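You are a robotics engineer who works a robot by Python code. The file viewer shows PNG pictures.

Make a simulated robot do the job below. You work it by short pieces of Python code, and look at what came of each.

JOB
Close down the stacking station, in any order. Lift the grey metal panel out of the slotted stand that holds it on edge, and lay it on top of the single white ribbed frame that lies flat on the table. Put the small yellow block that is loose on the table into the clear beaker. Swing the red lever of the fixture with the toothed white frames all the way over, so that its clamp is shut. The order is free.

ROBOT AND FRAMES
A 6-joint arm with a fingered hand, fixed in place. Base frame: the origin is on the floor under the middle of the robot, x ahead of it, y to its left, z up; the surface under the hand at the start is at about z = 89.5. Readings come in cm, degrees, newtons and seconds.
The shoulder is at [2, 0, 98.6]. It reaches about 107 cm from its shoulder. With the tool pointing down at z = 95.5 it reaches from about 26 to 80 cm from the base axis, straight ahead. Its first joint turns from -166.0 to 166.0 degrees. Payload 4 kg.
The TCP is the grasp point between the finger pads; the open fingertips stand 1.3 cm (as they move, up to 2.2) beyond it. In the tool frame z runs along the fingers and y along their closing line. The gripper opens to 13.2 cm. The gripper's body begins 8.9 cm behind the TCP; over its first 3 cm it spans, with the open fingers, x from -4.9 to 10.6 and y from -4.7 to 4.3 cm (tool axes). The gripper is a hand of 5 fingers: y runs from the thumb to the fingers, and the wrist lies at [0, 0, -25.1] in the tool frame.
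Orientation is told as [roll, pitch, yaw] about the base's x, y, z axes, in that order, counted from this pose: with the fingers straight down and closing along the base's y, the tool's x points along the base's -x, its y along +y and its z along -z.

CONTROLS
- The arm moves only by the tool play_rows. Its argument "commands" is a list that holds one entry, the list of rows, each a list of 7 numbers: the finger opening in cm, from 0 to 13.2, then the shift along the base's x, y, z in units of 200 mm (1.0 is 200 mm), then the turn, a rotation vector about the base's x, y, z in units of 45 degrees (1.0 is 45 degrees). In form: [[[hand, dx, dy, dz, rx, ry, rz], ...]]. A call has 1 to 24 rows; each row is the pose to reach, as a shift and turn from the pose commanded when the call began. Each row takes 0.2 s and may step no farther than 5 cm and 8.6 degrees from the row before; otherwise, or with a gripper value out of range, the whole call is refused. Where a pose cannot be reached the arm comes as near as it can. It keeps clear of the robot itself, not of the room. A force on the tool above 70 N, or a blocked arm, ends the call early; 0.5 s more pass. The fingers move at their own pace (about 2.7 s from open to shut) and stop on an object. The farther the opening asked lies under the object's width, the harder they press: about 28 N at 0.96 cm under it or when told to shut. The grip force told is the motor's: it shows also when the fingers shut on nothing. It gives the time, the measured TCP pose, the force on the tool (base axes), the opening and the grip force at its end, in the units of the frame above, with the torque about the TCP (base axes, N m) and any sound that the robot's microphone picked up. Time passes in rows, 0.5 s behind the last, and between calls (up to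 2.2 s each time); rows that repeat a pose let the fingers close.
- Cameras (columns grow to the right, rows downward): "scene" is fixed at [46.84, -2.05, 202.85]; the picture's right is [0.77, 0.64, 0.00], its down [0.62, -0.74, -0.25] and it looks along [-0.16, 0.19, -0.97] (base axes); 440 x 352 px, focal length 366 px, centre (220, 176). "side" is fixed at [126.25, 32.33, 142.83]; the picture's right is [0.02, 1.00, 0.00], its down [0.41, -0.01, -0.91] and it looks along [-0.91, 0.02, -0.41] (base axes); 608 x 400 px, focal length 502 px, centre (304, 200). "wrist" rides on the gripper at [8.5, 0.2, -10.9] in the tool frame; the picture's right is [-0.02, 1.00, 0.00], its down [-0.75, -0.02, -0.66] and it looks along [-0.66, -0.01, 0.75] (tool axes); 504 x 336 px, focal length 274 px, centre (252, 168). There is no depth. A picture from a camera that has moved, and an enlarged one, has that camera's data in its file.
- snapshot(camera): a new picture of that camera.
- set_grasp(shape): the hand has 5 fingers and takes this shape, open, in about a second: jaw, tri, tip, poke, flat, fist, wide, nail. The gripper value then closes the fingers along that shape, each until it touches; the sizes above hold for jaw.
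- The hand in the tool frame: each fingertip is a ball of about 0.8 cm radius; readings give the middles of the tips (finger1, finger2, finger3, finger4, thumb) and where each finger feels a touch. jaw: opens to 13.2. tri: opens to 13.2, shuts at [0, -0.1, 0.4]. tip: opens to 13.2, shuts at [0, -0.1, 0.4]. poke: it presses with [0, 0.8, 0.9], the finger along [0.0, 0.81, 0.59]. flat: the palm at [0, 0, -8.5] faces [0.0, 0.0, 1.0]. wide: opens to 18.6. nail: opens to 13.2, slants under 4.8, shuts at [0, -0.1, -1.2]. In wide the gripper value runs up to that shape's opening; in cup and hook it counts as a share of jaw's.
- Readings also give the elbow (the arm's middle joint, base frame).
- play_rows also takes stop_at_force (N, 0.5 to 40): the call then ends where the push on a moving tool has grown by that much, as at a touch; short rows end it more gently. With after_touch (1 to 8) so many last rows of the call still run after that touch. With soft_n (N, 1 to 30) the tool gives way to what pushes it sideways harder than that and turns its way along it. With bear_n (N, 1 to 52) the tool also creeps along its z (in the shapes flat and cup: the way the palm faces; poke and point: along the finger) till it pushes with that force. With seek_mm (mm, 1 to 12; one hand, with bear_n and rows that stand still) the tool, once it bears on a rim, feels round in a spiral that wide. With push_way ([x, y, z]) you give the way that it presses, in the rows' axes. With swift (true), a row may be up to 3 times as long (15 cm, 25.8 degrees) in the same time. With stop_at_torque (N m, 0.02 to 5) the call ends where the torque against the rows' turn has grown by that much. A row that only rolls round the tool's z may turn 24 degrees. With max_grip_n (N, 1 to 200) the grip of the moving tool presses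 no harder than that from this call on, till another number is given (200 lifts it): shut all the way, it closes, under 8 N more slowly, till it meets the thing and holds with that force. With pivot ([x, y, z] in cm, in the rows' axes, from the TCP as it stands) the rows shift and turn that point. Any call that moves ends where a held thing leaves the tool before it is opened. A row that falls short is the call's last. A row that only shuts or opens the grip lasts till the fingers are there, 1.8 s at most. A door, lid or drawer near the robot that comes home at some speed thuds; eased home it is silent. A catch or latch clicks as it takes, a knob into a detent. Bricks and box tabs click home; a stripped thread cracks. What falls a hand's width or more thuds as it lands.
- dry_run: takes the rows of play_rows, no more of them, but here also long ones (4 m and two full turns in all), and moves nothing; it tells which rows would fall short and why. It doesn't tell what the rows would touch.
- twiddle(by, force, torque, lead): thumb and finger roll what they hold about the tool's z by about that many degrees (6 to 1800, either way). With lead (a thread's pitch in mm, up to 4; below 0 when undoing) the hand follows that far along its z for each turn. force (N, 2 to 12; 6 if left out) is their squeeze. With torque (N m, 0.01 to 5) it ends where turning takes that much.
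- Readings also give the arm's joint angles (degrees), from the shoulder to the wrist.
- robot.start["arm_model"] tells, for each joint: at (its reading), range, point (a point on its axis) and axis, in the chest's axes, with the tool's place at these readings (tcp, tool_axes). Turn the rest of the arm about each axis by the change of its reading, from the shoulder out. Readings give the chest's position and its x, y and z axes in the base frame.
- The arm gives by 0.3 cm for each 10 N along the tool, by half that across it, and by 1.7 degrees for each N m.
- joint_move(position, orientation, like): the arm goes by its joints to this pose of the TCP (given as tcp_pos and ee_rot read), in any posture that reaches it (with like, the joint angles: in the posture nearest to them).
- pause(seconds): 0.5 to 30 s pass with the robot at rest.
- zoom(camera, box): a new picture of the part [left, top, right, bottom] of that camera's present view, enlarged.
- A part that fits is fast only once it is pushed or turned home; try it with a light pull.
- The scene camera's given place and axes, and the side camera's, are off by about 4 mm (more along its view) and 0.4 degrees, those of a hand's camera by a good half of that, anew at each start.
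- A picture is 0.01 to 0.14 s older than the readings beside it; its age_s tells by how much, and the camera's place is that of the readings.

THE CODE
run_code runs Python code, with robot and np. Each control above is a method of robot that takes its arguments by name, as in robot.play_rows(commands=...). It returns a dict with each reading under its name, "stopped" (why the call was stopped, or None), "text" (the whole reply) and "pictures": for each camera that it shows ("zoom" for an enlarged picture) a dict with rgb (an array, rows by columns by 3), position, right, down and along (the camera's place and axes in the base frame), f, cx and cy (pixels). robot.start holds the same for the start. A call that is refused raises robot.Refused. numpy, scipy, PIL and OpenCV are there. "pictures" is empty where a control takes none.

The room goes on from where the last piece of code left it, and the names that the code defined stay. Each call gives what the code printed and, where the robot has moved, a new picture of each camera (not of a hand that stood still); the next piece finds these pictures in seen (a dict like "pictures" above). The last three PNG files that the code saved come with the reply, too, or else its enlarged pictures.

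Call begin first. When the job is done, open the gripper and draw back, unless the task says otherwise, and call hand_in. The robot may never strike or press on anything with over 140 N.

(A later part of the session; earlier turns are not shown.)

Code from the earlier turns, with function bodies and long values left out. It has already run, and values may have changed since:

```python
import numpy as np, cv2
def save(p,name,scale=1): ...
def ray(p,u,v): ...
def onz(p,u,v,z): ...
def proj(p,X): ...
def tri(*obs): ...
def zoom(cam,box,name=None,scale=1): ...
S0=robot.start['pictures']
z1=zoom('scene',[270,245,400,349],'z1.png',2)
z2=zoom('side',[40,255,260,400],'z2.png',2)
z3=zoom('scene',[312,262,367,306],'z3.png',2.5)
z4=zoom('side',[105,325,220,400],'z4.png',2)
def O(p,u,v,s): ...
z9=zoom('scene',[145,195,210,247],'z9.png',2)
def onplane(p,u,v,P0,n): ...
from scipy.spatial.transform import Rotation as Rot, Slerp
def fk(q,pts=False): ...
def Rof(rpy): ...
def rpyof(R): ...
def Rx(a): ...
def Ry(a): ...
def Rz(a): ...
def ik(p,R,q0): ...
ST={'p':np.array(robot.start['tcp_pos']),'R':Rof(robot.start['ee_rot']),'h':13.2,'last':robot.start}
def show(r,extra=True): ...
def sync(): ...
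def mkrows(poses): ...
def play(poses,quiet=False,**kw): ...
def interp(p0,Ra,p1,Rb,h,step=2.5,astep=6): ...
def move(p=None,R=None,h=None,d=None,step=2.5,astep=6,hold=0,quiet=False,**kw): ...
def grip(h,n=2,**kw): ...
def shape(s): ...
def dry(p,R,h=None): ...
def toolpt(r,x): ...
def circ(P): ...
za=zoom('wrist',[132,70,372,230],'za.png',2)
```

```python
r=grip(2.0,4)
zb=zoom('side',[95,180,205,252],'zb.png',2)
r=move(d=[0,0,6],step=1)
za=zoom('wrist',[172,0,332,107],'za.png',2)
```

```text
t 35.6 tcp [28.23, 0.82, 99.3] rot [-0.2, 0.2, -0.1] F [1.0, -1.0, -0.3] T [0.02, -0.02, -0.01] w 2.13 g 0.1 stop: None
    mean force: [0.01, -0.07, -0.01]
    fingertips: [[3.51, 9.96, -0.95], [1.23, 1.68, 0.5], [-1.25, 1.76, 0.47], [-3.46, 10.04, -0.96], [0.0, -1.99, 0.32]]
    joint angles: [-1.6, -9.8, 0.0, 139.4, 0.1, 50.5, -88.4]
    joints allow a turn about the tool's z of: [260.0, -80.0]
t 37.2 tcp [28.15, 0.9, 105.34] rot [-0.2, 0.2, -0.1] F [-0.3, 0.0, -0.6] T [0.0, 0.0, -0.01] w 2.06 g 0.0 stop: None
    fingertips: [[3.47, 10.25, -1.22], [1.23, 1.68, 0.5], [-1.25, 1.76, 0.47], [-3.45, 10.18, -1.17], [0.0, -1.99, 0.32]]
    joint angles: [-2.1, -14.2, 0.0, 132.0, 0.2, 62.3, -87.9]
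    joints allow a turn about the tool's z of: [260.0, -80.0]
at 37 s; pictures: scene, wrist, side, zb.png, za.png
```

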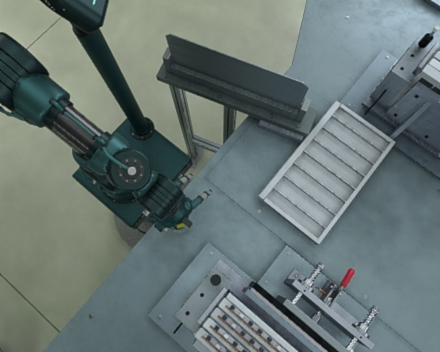

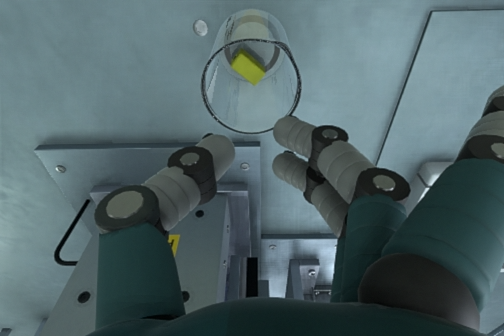

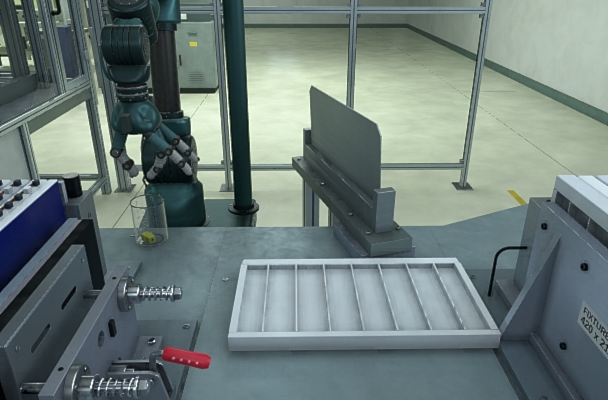

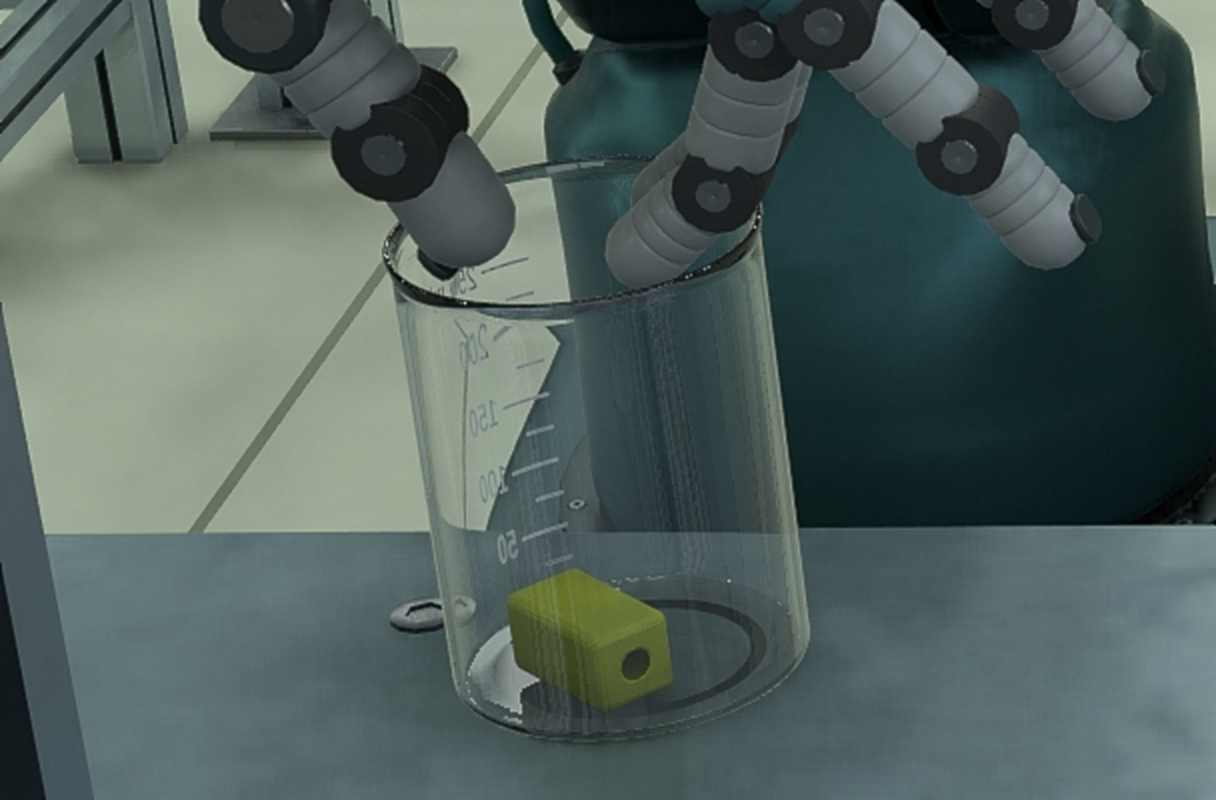

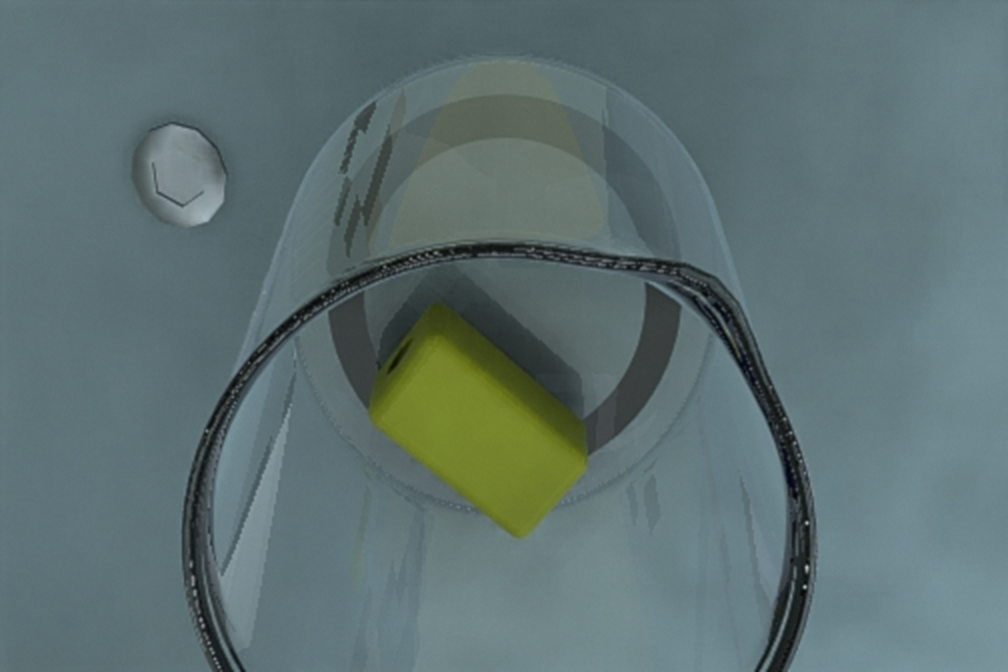

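```python
move([32,14,112],quiet=True)
move([60,20,112],quiet=True)
r=move([63,19,107],h=6,hold=1)
wl=robot.snapshot(camera='wrist')['pictures']['wrist']
za=zoom('wrist',[132,70,332,204],'za.png',2.5)
```

```text
t 43.1 tcp [63.09, 19.34, 106.86] rot [0.0, 0.3, 0.0] F [0.8, 0.2, 0.6] T [0.02, -0.01, -0.02] w 5.85 g 0.1 stop: None
    fingertips: [[3.47, 10.25, -1.22], [1.15, 3.7, 0.49], [-1.19, 3.72, 0.51], [-3.45, 10.18, -1.17], [-0.01, -3.87, 0.26]]
    joint angles: [-17.5, 33.1, 0.0, 67.1, 0.1, 80.0, -72.5]
    joints allow a turn about the tool's z of: [240.0, -100.0]
at 43 s; pictures: scene, wrist, side, za.png
```

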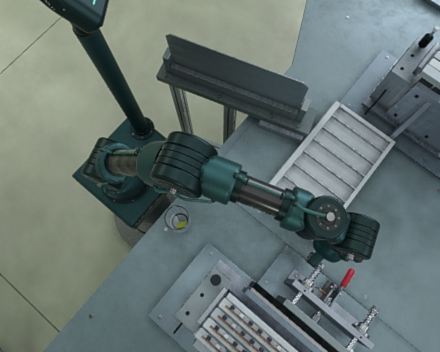

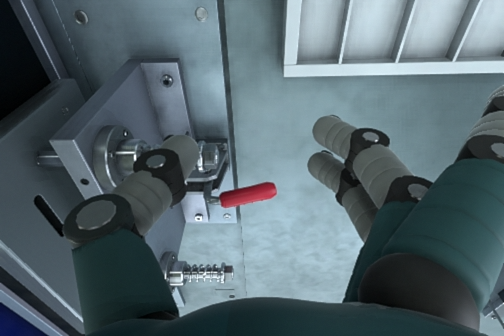

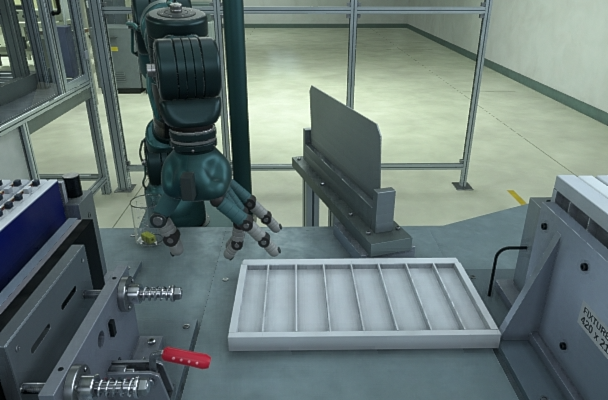

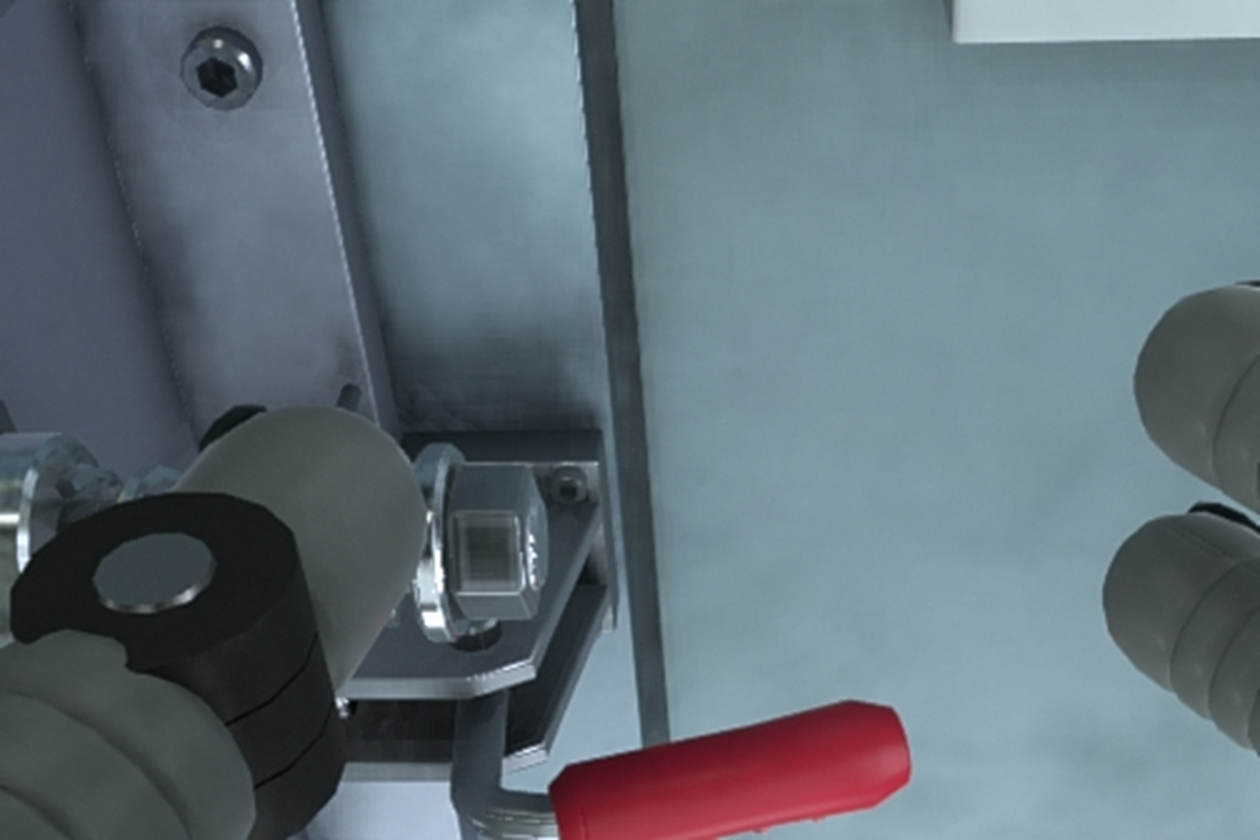

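```python
move([60,24,110],quiet=True)
shape('poke')
za=zoom('side',[150,120,370,265],'za.png',2)
zb=zoom('wrist',[0,0,504,336],'zb.png',2)
```

```text
t 45.8 tcp [60.05, 24.08, 109.96] rot [0.0, 0.3, 0.0] F [0.1, -0.1, 0.8] T [0.0, 0.02, -0.05] w 0.0 g 0.1 stop: None
    fingertips: [[3.45, 0.92, -3.0], [1.26, 2.34, -1.37], [-1.24, 2.19, -1.37], [-3.58, 0.88, -3.0], [0.02, 2.65, -1.34]]
    joint angles: [-22.4, 31.1, 0.0, 65.8, 0.0, 83.3, -67.5]
at 46 s; pictures: scene, wrist, side, za.png, zb.png
```

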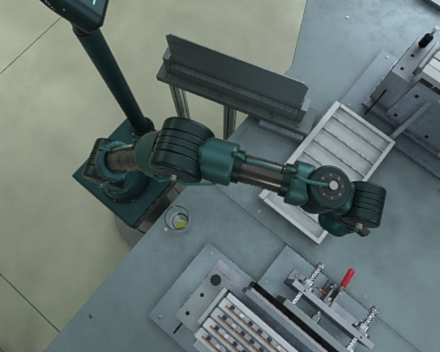

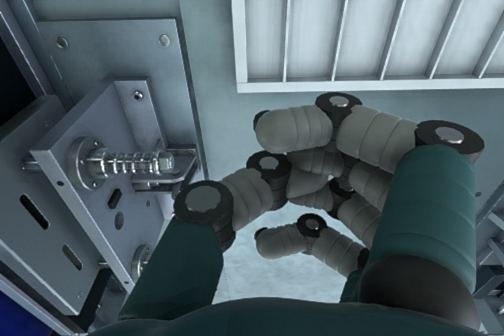

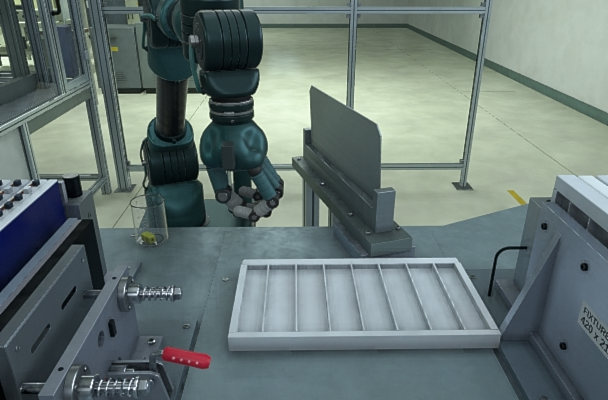

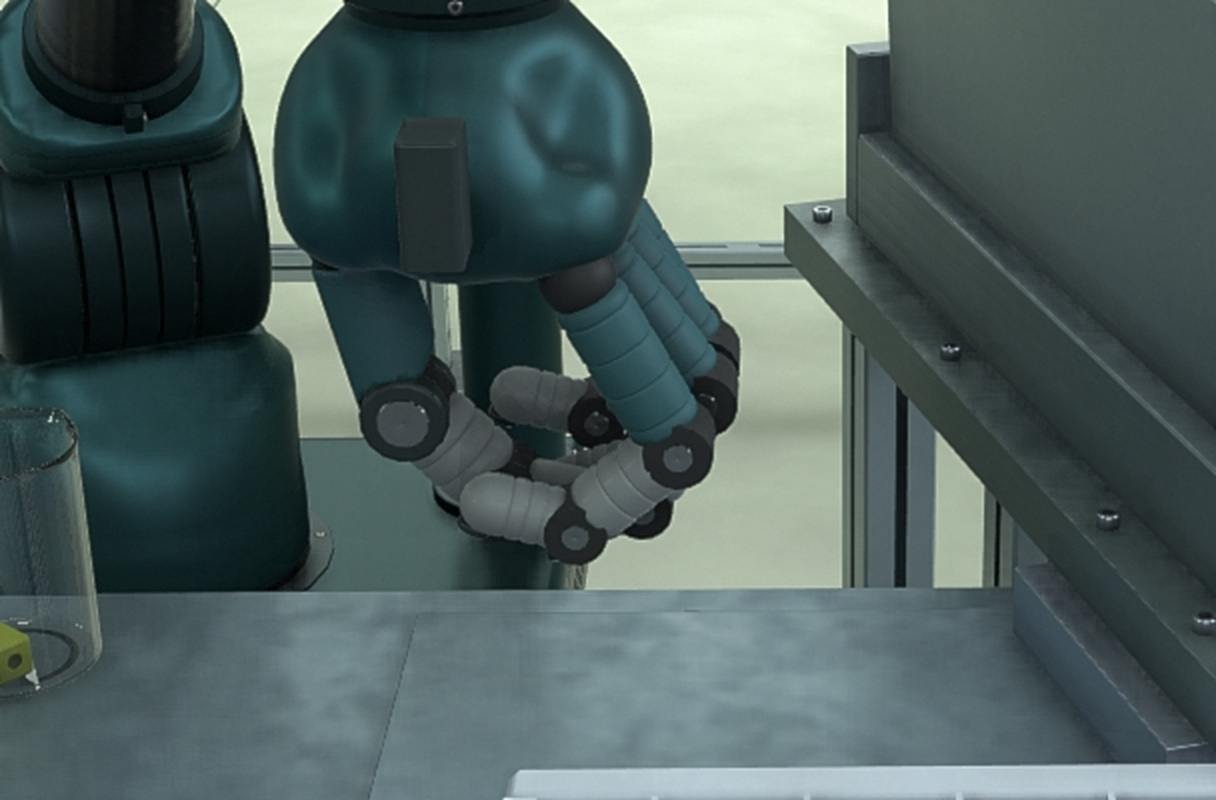

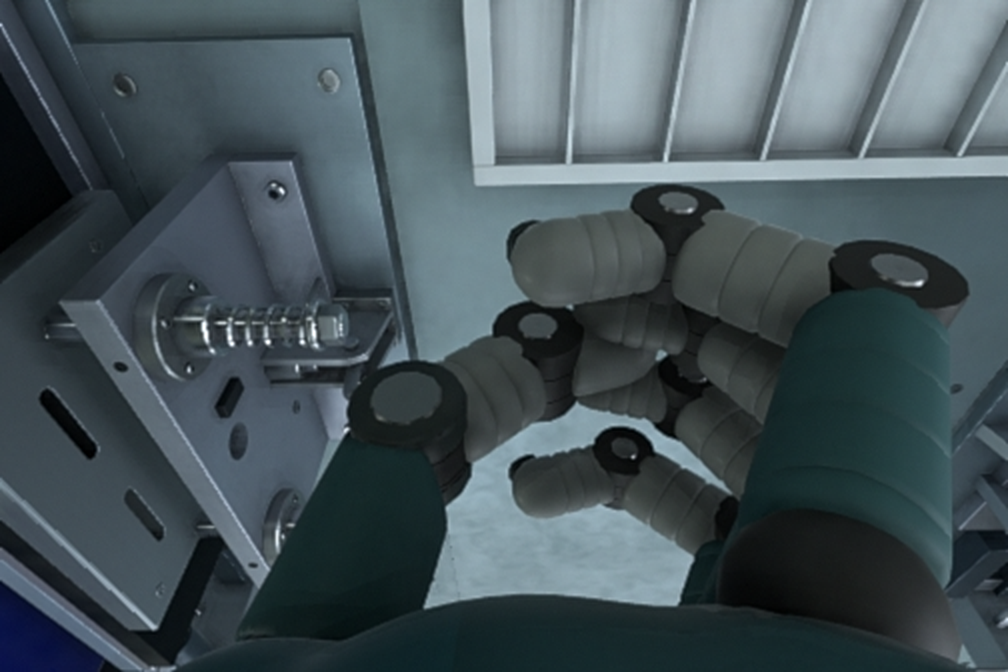

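```python
shape('tip')
RL=Ry(-20)@Rof([0,0,-90])
print(ik(np.array([75.4,20,106]),RL,ST['last']['joint angles']),ik(np.array([75.4,20,97.5]),RL,ST['last']['joint angles']),ik(np.array([75.4,11,102]),RL,ST['last']['joint angles']))
move([66,26,112],Rof([0,0,-90]),h=8,quiet=True)
r=move([75.4,22,106],RL,hold=1)
za=zoom('wrist',[132,60,372,220],'za.png',2.5)
zb=zoom('side',[40,255,260,400],'zb.png',2)
```

```text
t 46.7 tcp [60.05, 24.08, 109.96] rot [0.0, 0.3, 0.0] F [-0.3, 0.5, 0.1] T [0.03, 0.02, 0.01] w 13.08 g 0.1 stop: None
    fingertips: [[3.56, 9.73, -0.78], [1.22, 7.18, 0.6], [-1.21, 6.96, 0.76], [-3.47, 9.71, -0.81], [0.02, -6.14, 0.83]]
    joint angles: [-22.5, 31.1, 0.0, 65.8, 0.0, 83.3, -67.5]
(array([-18.9,  39.6,   0. ,  59.1,  13.5,  61.6,   6. ]), 0.0) (array([-18.5,  41.4,   0. ,  69.4,   9.6,  49.7,  10. ]), 0.0) (array([-10.5,  36.8,   0. ,  70.7,   5.9,  52.6,   5.2]), 0.0)
t 51.9 tcp [75.41, 22.0, 105.65] rot [19.9, -0.2, -89.8] F [-0.3, 0.5, -0.3] T [0.03, 0.04, 0.01] w 7.97 g 0.1 stop: None
    fingertips: [[3.48, 10.25, -1.25], [1.21, 4.74, 0.49], [-1.23, 4.78, 0.6], [-3.44, 9.85, -0.86], [0.0, -5.02, 0.31]]
    joint angles: [-11.8, 62.9, 0.0, 6.8, -79.8, 94.2, 90.8]
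    joints allow a turn about the tool's z of: [80.0, -260.0]
at 52 s; pictures: scene, wrist, side, za.png, zb.png
```

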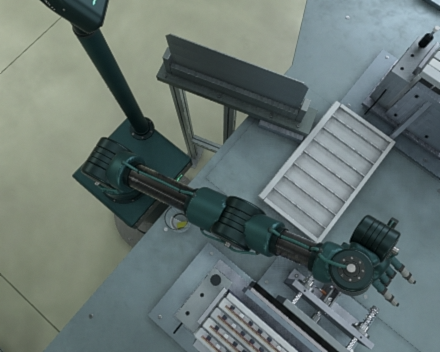

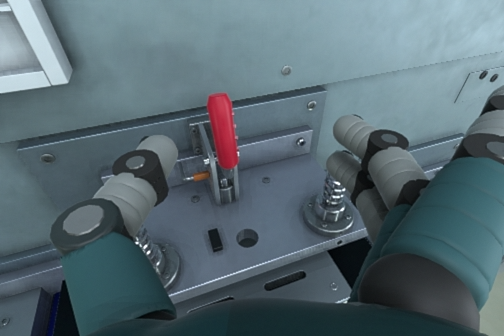

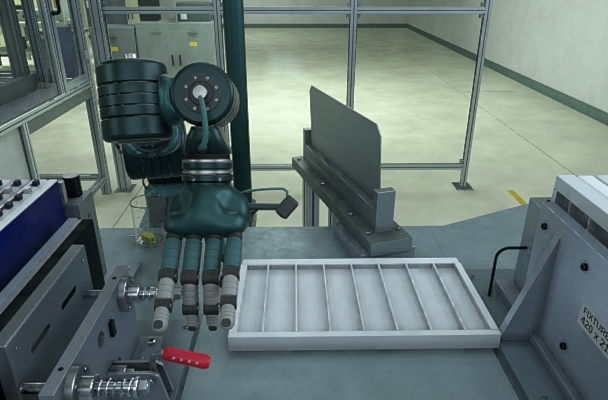

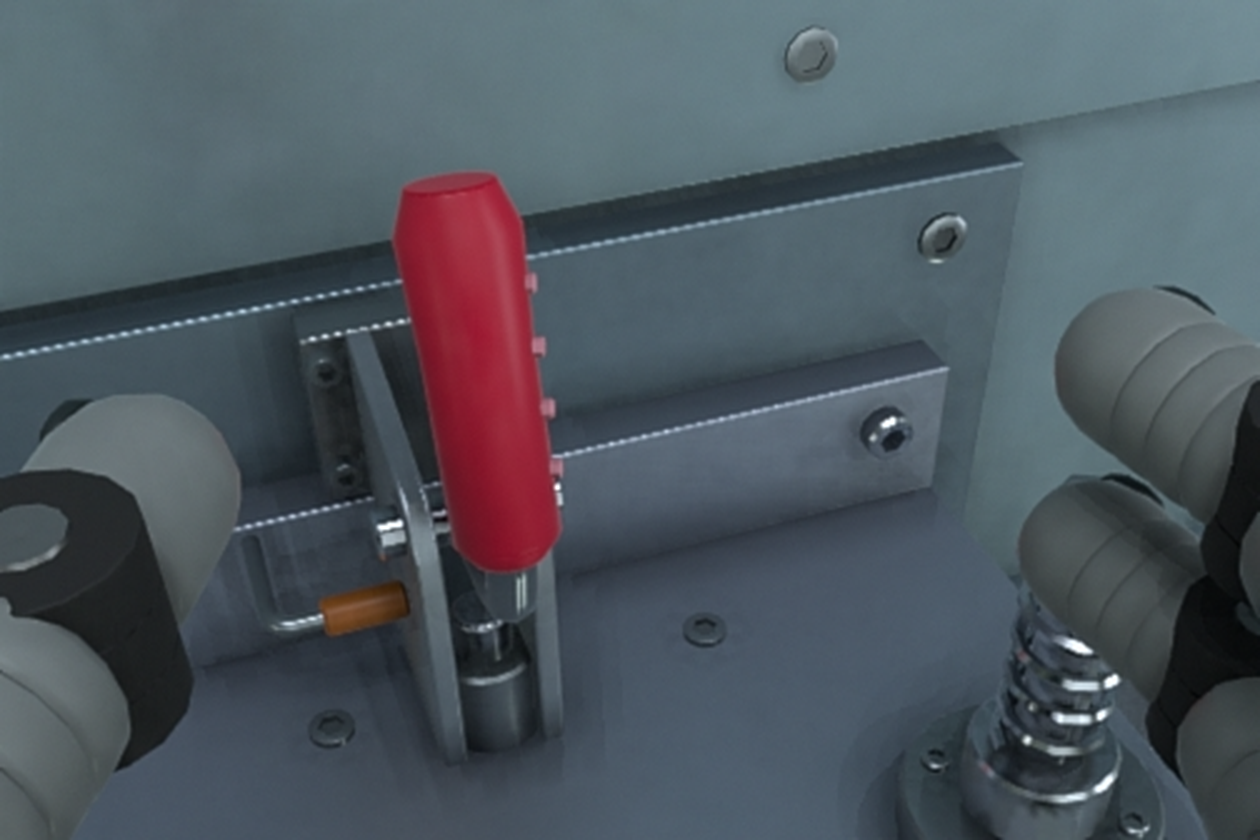

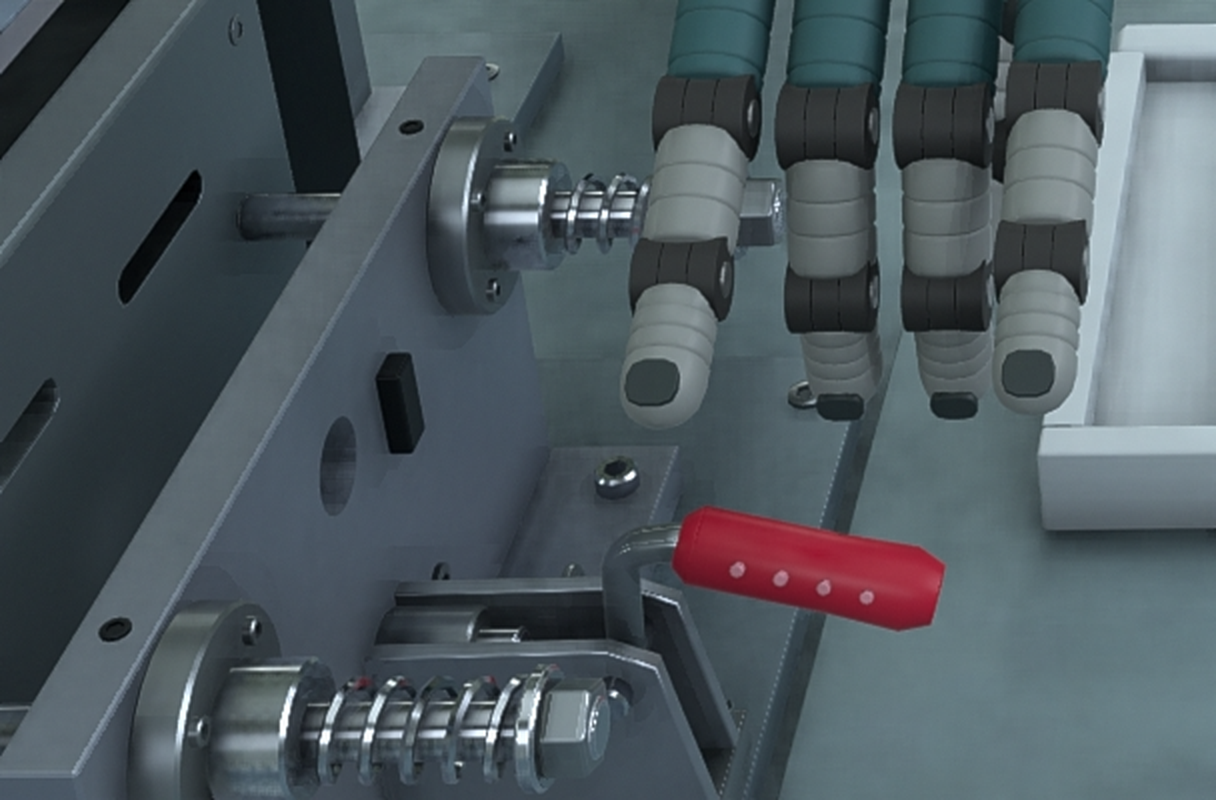

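```python
WL=za;WLfull=seen['wrist']
print('tip',tri(O(WL,450,184,2.5),O(z4,1110,408,2)),tri(O(WL,450,184,2.5),O(wl,276.5,189.5,1)))
print('nub1',tri(O(WL,534,283,2.5),O(z4,972,411,2)),tri(O(WL,534,283,2.5),O(z3,826,281,2.5)))
print('nub4',tri(O(WL,560,468,2.5),O(z4,724,358,2)),tri(O(WL,560,468,2.5),O(z3,727,448,2.5)))
print('pivot -x',tri(O(WL,380,536,2.5),O(z3,375,495,2.5)))
print('hole',tri(O(WLfull,247,238,1),O(z2,338,465,2)))
print('pad',tri(O(WLfull,215,238,1),O(z2,405,403,2)))
print('plate top corner',tri(O(z1,175,237,2),O(z2,481,57,2)),tri(O(z1,150,265,2),O(z2,427,57,2)))
print('press plate top corner',tri(O(z1,115,365,2),O(S0['side'],210/2.5,612/2.5,1)))
q1=np.array(ST['last']['joint angles'])
for p in ([75.4,22,106],[70,24,110],[66,26,112],[60,26,112]):
    print(p,ik(np.array(p),RL,q1),ik(np.array(p),RL,[-18.9,39.6,0,59.1,13.5,61.6,6]))
```

```text
tip (array([75.82, 21.08, 97.47]), [0.1, 0.1]) (array([75.6 , 21.33, 97.63]), [0.29, 0.29])
nub1 (array([76.74, 19.68, 98.27]), [0.07, 0.07]) (array([76.25, 20.04, 98.91]), [0.29, 0.29])
nub4 (array([76.72, 16.85, 99.09]), [0.04, 0.04]) (array([76.28, 17.24, 99.58]), [0.29, 0.29])
pivot -x (array([73.79, 14.14, 96.35]), [0.31, 0.31])
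hole (array([ 76.24,   8.16, 101.74]), [0.02, 0.02])
pad (array([ 73.33,   8.63, 101.07]), [0.08, 0.08])
plate top corner (array([ 63.6 ,   8.24, 104.7 ]), [0.29, 0.29]) (array([ 63.5 ,   6.81, 104.65]), [0.3, 0.3])
press plate top corner (array([ 64.  ,   2.89, 108.33]), [0.28, 0.28])
[75.4, 22, 106] (array([-11.9,  62.8,   0. ,   6.8, -79.3,  94.1,  90.5]), 0.0) (array([-20.7,  40.8,   0. ,  56.9,  15.3,  62.7,   5.9]), 0.0)
[70, 24, 110] (array([-14.8,  54.8,   0. ,  16.8, -84. ,  95.2,  98. ]), 1.18) (array([-24.5,  33.6,   0. ,  63.9,  18.2,  63. ,   6.8]), 0.0)
[66, 26, 112] (array([-17.7,  49.9,   0. ,  23.2, -84. ,  96.1, 100.9]), 2.16) (array([-28.1,  29.3,   0. ,  68.3,  20.8,  63.1,   7.9]), 0.0)
[60, 26, 112] (array([-19.8,  43.6,   0. ,  33.9, -84. ,  96.8, 103.5]), 5.13) (array([-30.8,  21.7,   0. ,  80.9,  19.6,  58.6,  12.3]), 0.0)
at 52 s; pictures: none, as the robot has not moved
```

```python
r=move([66,27,113],Rof([0,0,-90]))
q1=np.array(r['joint angles']);q2,_=ik(np.array([64,27,113]),RL,[-28.1,29.3,0,68.3,20.8,63.1,7.9]);print(q2)
for s in np.linspace(0,1,7):
    t,Rt=fk(q1+(q2-q1)*s);print(t.round(1),rpyof(Rt).round(0))
```

```text
t 53.7 tcp [66.24, 27.11, 112.77] rot [0.2, 0.0, -90.0] F [0.1, -0.5, -0.1] T [-0.02, -0.01, 0.0] w 7.97 g 0.1 stop: None
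    fingertips: [[3.48, 10.25, -1.25], [1.21, 4.74, 0.49], [-1.23, 4.78, 0.6], [-3.44, 9.85, -0.86], [0.0, -5.02, 0.31]]
    joint angles: [-22.8, 45.1, 0.0, 35.1, -0.4, 99.6, 23.1]
    joints allow a turn about the tool's z of: [150.0, -190.0]
[-30.   27.4   0.   70.   22.4  63.4   8.2]
[ 66.2  26.9 112.8] [  0.   0. -90.]
[ 66.1  27.9 112.8] [  3.   2. -90.]
[ 65.9  28.6 112.9] [  6.   3. -90.]
[ 65.6  28.8 112.9] [  9.   3. -90.]
[ 65.2  28.6 112.9] [ 13.   3. -90.]
[ 64.6  28.  112.9] [ 16.   2. -90.]
[ 64.  27. 113.] [ 20.  -0. -90.]
at 54 s; pictures: scene, wrist, side
```

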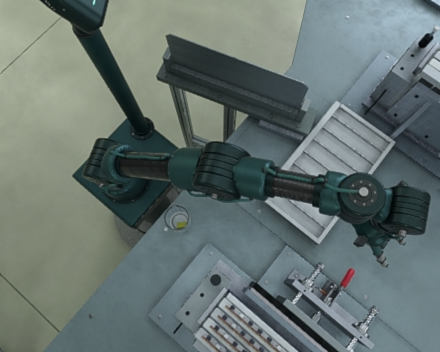

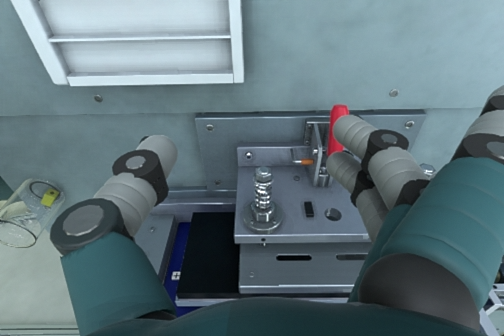

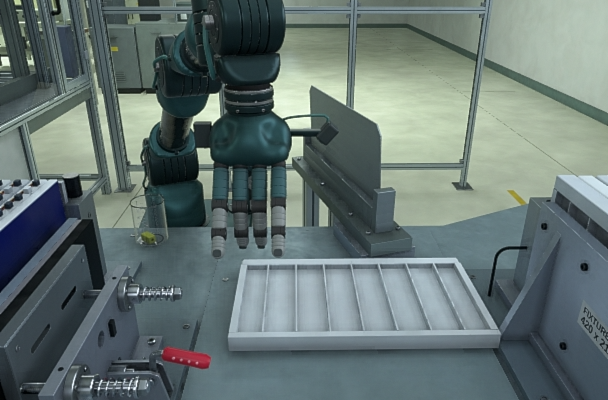

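```python
def jmove(p,R,like):
    r=robot.joint_move(position=[float(x) for x in p],orientation=[float(x) for x in rpyof(R)],like=[float(x) for x in like])
    ST['last']=r;ST['p']=np.array(p,float);ST['R']=R;show(r);return r
shape('jaw')
RL=Rx(-10)@Ry(-14)@Rof([0,0,-90])
qq=[-28.1,29.3,0,68.3,20.8,63.1,7.9]
for p in ([68,24,107],[75.6,20,104],[75.6,19.7,98.3],[75.6,13,102],[75.6,15,104]):
    print(p,ik(np.array(p),RL,qq))
q2,_=ik(np.array([66,26,108]),RL,qq)
jmove([66,26,108],RL,q2)
move([75.6,22,106],h=5,quiet=True)
r=move([75.6,20,102],hold=1,step=1.5)
za=zoom('wrist',[132,60,372,220],'za.png',2)
zb=zoom('side',[80,290,250,400],'zb.png',2)
```

```text
t 54.6 tcp [66.28, 27.09, 112.77] rot [0.3, -0.1, -90.1] F [0.1, -1.0, 0.1] T [-0.01, 0.02, 0.0] w 13.06 g 0.0 stop: None
    fingertips: [[3.42, 7.55, 0.39], [1.29, 6.95, 0.66], [-1.12, 7.26, 0.51], [-3.37, 7.8, 0.39], [-0.03, -7.22, 0.37]]
    joint angles: [-22.7, 45.2, 0.0, 35.0, -0.9, 99.6, 23.6]
[68, 24, 107] (array([-31.2,  41.9,   0. ,  53. ,  53.4,  70.4, -22.7]), 0.0)
[75.6, 20, 104] (array([-25.2,  51.5,   0. ,  38.7,  54.7,  72.2, -30.9]), 0.99)
[75.6, 19.7, 98.3] (array([-23.7,  49.7,   0. ,  51.4,  36.9,  65.2, -13. ]), 0.0)
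[75.6, 13, 102] (array([-18.4,  45.3,   0. ,  54.2,  35.4,  65.9, -17.1]), 0.0)
[75.6, 15, 104] (array([-21.5,  50.1,   0. ,  41.2,  53.2,  72.1, -32.7]), 0.0)
t 56.9 tcp [65.94, 26.01, 108.09] rot [14.1, -9.8, -89.9] F [0.5, -0.4, -0.4] T [-0.02, 0.02, 0.0] w 13.18 g 0.1 stop: None
    fingertips: [[3.58, 7.41, 0.5], [1.23, 7.4, 0.51], [-1.11, 7.35, 0.57], [-3.46, 7.38, 0.5], [0.02, -7.59, 0.29]]
    joint angles: [-33.6, 40.4, 0.0, 54.1, 55.5, 70.7, -22.6]
t 59.2 tcp [67.73, 23.19, 103.45] rot [13.9, -9.8, -90.0] F [-0.2, -0.4, -0.5] T [0.0, -0.01, -0.01] w 5.21 g 0.1 stop: None
    fingertips: [[3.45, 3.26, 0.47], [1.18, 3.17, 0.52], [-1.18, 3.36, 0.56], [-3.54, 3.25, 0.47], [0.07, -3.77, 0.29]]
    joint angles: [-28.9, 38.2, 0.0, 65.8, 36.0, 63.5, -6.5]
    joints allow a turn about the tool's z of: [180.0, -160.0]
at 59 s; pictures: scene, wrist, side, za.png, zb.png
```

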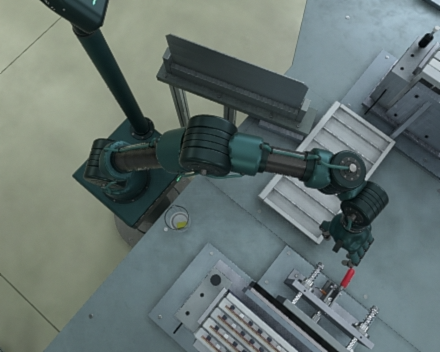

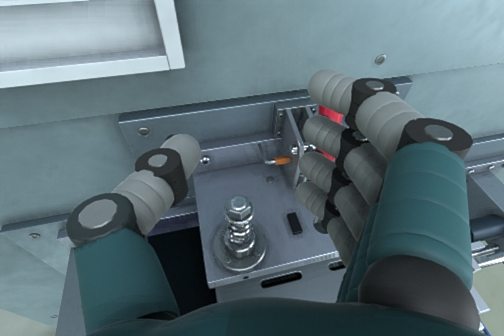

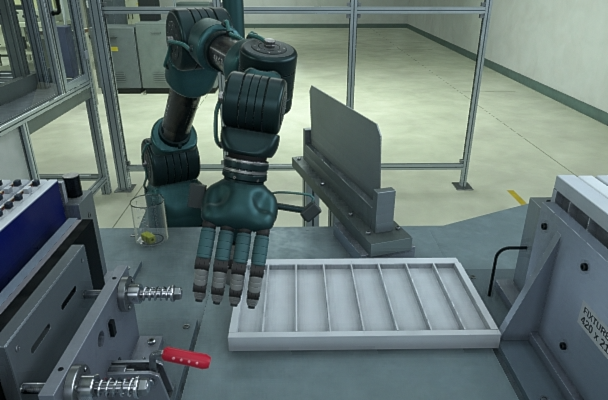

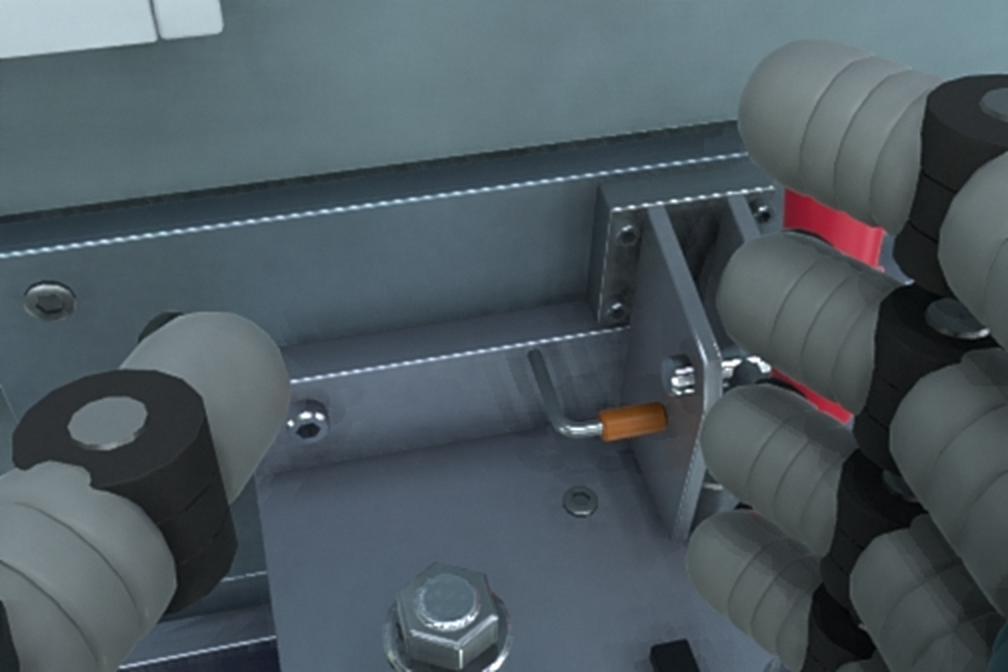

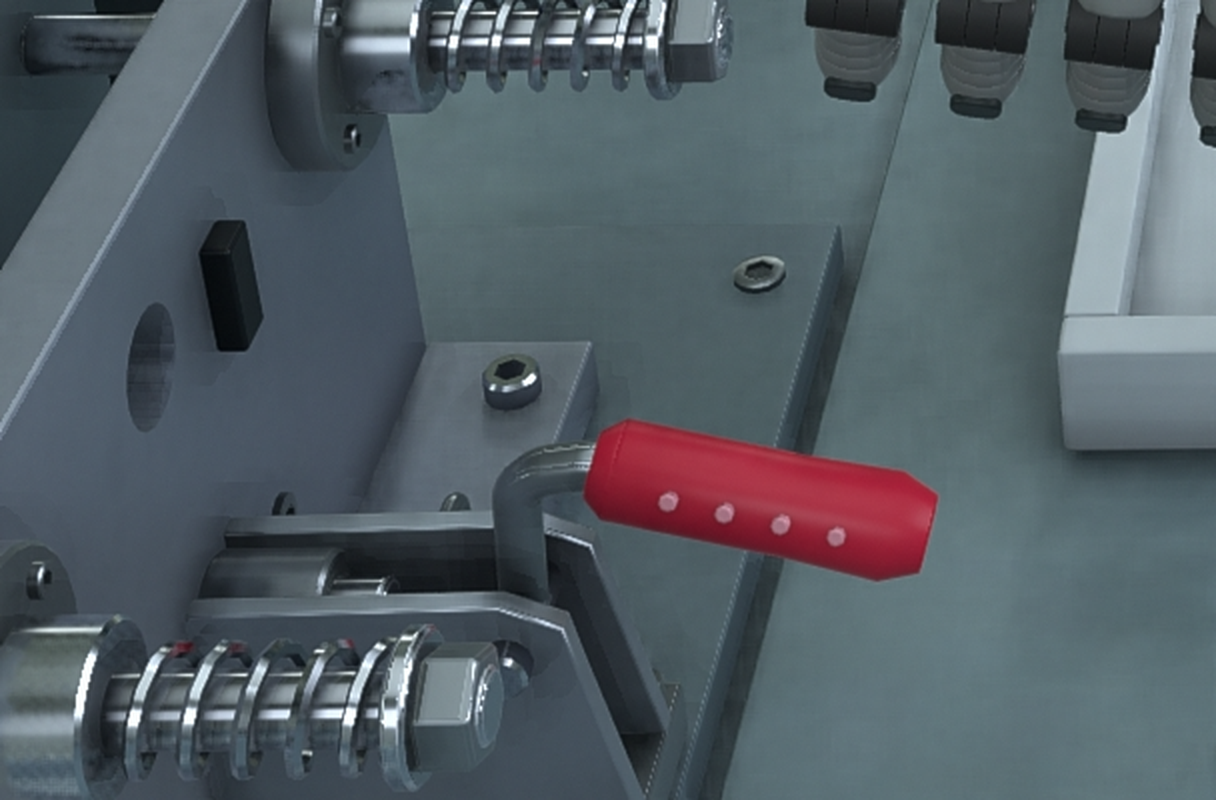

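```python
sync()
class Short(Exception): pass
def play(poses,quiet=False,tol=0.9,**kw):
    r=None
    for i in range(0,len(poses),24):
        ch=poses[i:i+24]
        r=robot.play_rows(commands=[mkrows(ch)],**kw)
        ST['last']=r;ST['h']=ch[-1][2]
        if r['stopped'] or 'soft_n' in kw or 'bear_n' in kw:
            sync()
            if r['stopped']:
                show(r)
                if 'stop_at_force' in kw or 'stop_at_torque' in kw: return r
                raise Short(r['stopped'])
        else:
            err=np.linalg.norm(np.array(r['tcp_pos'])-ch[-1][0])
            aerr=np.linalg.norm(Rot.from_matrix(Rof(r['ee_rot'])@ch[-1][1].T).as_rotvec(degrees=True))
            if (err>tol+0.035*np.linalg.norm(r['contact_force'])) or aerr>2.5+2*np.linalg.norm(r['ft_torque']):
                sync();print(r['text']);raise Short('off by %.1f cm %.1f deg'%(err,aerr))
            ST['p']=np.array(ch[-1][0],float);ST['R']=ch[-1][1]
    if not quiet: show(r)
    return r
RL=Rx(-4)@Ry(-20)@Rof([0,0,-90])
qq=ST['last']['joint angles']
for p in ([68,23,103.5],[75.6,20,103],[75.6,19.7,98.3],[75.6,13,102],[75.6,15,105]):
    print(p,ik(np.array(p),RL,qq))
move([68,23.5,103.5],RL,quiet=True)
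move([75.6,22.5,103.5],quiet=True)
r=move([75.6,20,102],hold=1,step=1.5)
za=zoom('wrist',[132,60,372,220],'za.png',2)
zb=zoom('side',[80,290,250,400],'zb.png',2)
```

```text
[68, 23, 103.5] (array([-26. ,  32.5,   0. ,  76.6,  20.1,  52.6,   7.3]), 0.0)
[75.6, 20, 103] (array([-21. ,  41.6,   0. ,  60.3,  20.8,  58.9,   0.7]), 0.0)
[75.6, 19.7, 98.3] (array([-20.4,  42.4,   0. ,  66.4,  17.2,  52.3,   4.3]), 0.0)
[75.6, 13, 102] (array([-14.7,  38.5,   0. ,  67.8,  14.9,  54.2,   0.4]), 0.0)
[75.6, 15, 105] (array([-16.7,  38.8,   0. ,  62.4,  18.4,  59.2,  -1.4]), 0.0)
t 62.0 tcp [75.58, 20.11, 102.06] rot [20.5, -3.8, -90.0] F [0.8, -0.6, -0.2] T [0.01, 0.01, 0.03] w 5.01 g 0.1 stop: None
    fingertips: [[3.51, 3.33, 0.5], [1.22, 3.23, 0.47], [-1.23, 3.24, 0.57], [-3.54, 3.25, 0.47], [0.0, -3.64, 0.33]]
    joint angles: [-20.9, 41.4, 0.0, 62.2, 19.7, 56.8, 1.7]
    joints allow a turn about the tool's z of: [170.0, -170.0]
at 62 s; pictures: scene, wrist, side, za.png, zb.png
```

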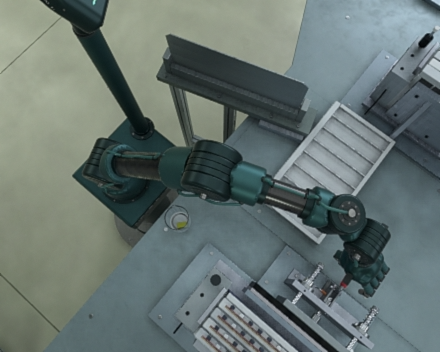

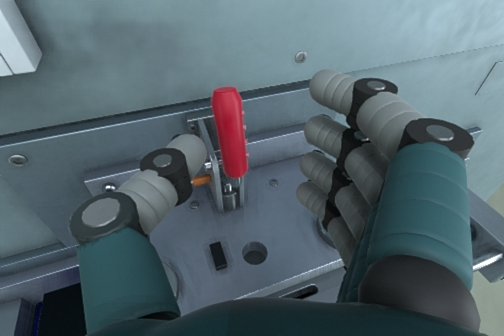

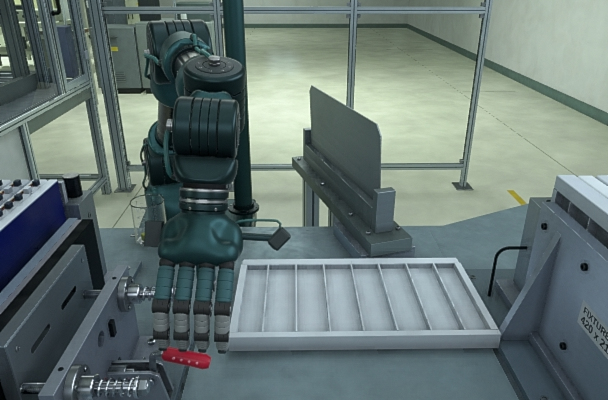

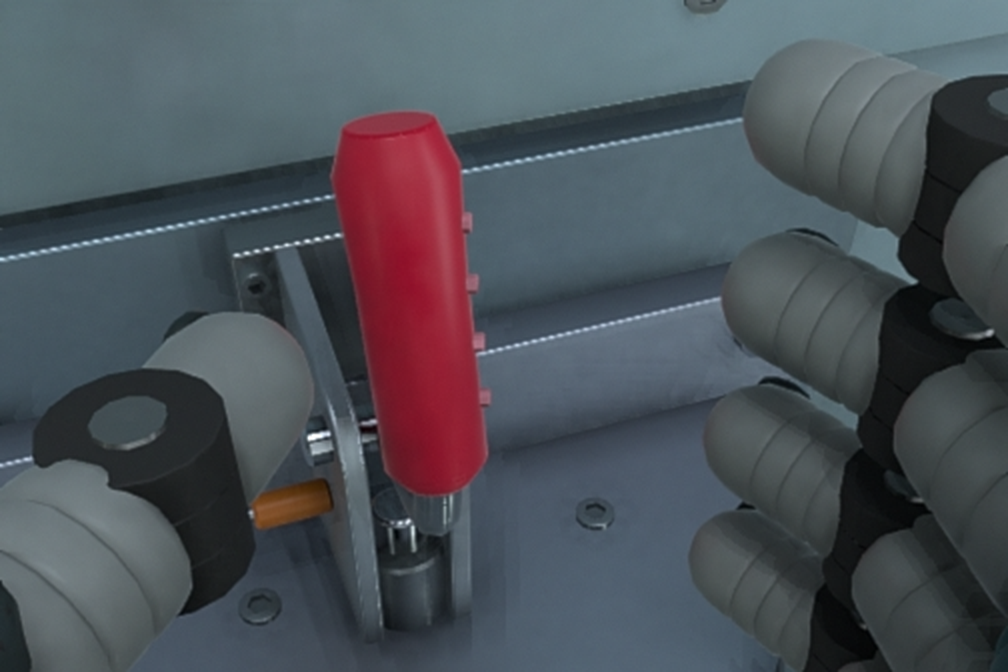

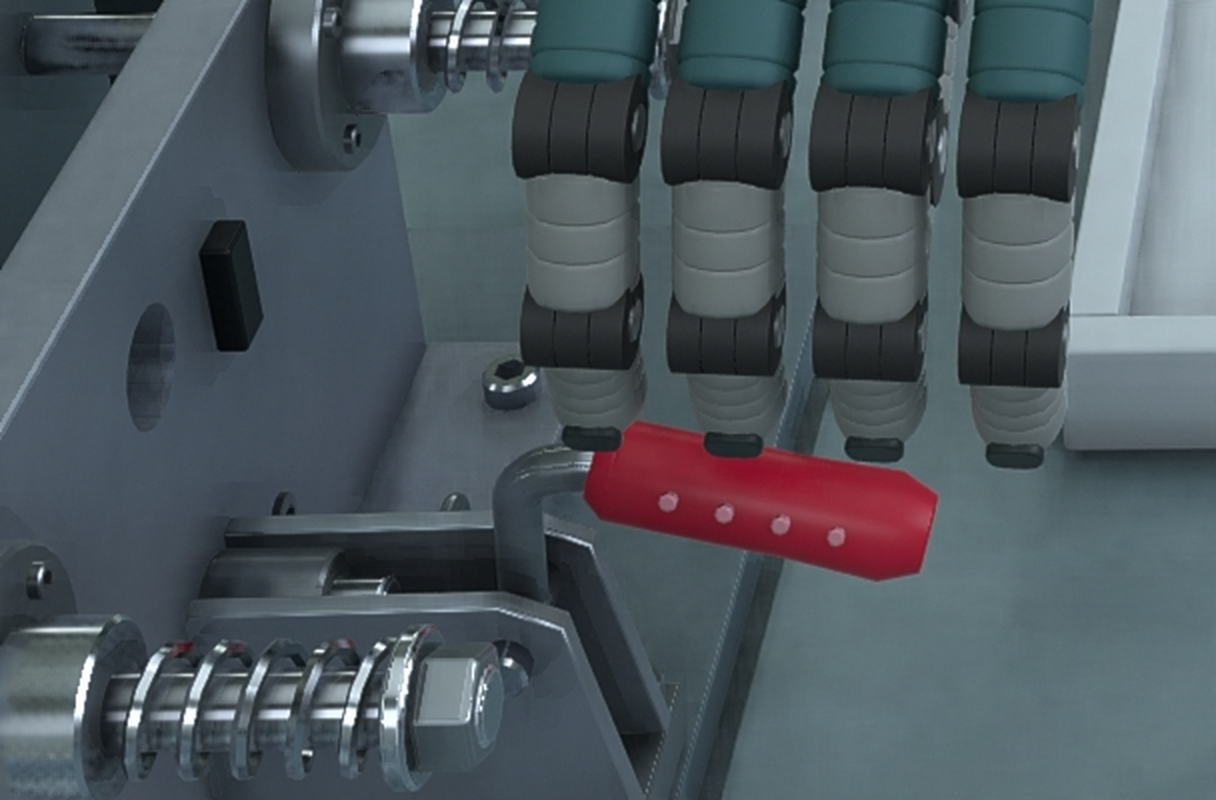

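```python
print('tip',tri(O(za,390,124,2),O(z4,1110,408,2)))
print('nub1',tri(O(za,471,222,2),O(z4,972,411,2)))
print('nub4',tri(O(za,488,398,2),O(z4,724,358,2)))
print('pivot',tri(O(za,310,443,2),O(z3,375,495,2.5)))
G0=np.array([75.75,19.4,98.0]);off=RL@np.array([0,-0.15,0.15])
r=move(G0-off,step=0.8,hold=1,stop_at_force=6)
r=grip(0,5,max_grip_n=14)
za=zoom('wrist',[132,60,372,220],'za.png',2)
zb=zoom('side',[80,290,250,400],'zb.png',2)
```

```text
tip (array([75.77, 21.08, 97.43]), [0.09, 0.09])
nub1 (array([76.68, 19.68, 98.21]), [0.05, 0.05])
nub4 (array([76.64, 16.84, 99.  ]), [0.02, 0.02])
pivot (array([73.81, 14.18, 96.19]), [0.28, 0.28])
t 64.0 tcp [75.96, 19.26, 98.4] rot [20.5, -3.8, -90.0] F [0.2, 1.0, 0.7] T [0.0, -0.04, 0.0] w 5.01 g 0.1 stop: None
    fingertips: [[3.51, 3.33, 0.5], [1.22, 3.23, 0.47], [-1.23, 3.24, 0.57], [-3.54, 3.25, 0.47], [0.0, -3.64, 0.33]]
    joint angles: [-19.8, 42.4, 0.0, 66.4, 16.8, 51.8, 4.0]
    joints allow a turn about the tool's z of: [160.0, -170.0]
t 66.9 tcp [75.97, 19.28, 98.39] rot [20.4, -4.0, -89.6] F [0.4, 1.0, -0.1] T [-0.04, 0.04, 0.2] w 1.35 g 14.1 stop: None
    mean force: [0.09, 0.03, 0.27]
    fingertips: [[3.42, 0.24, 0.29], [1.23, 0.77, 0.52], [-1.17, 0.98, 0.45], [-3.6, 0.96, 0.55], [0.02, -2.3, 0.32]]
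    touch: [-, [1.07, 0.15, 0.64], [-1.24, 0.33, 0.4], [-3.35, 0.47, 0.25], [-0.03, -1.6, 0.37]]
    joint angles: [-19.8, 42.4, 0.0, 66.4, 16.8, 51.7, 3.7]
    joints allow a turn about the tool's z of: [160.0, -170.0]
at 67 s; pictures: scene, wrist, side, za.png, zb.png
```

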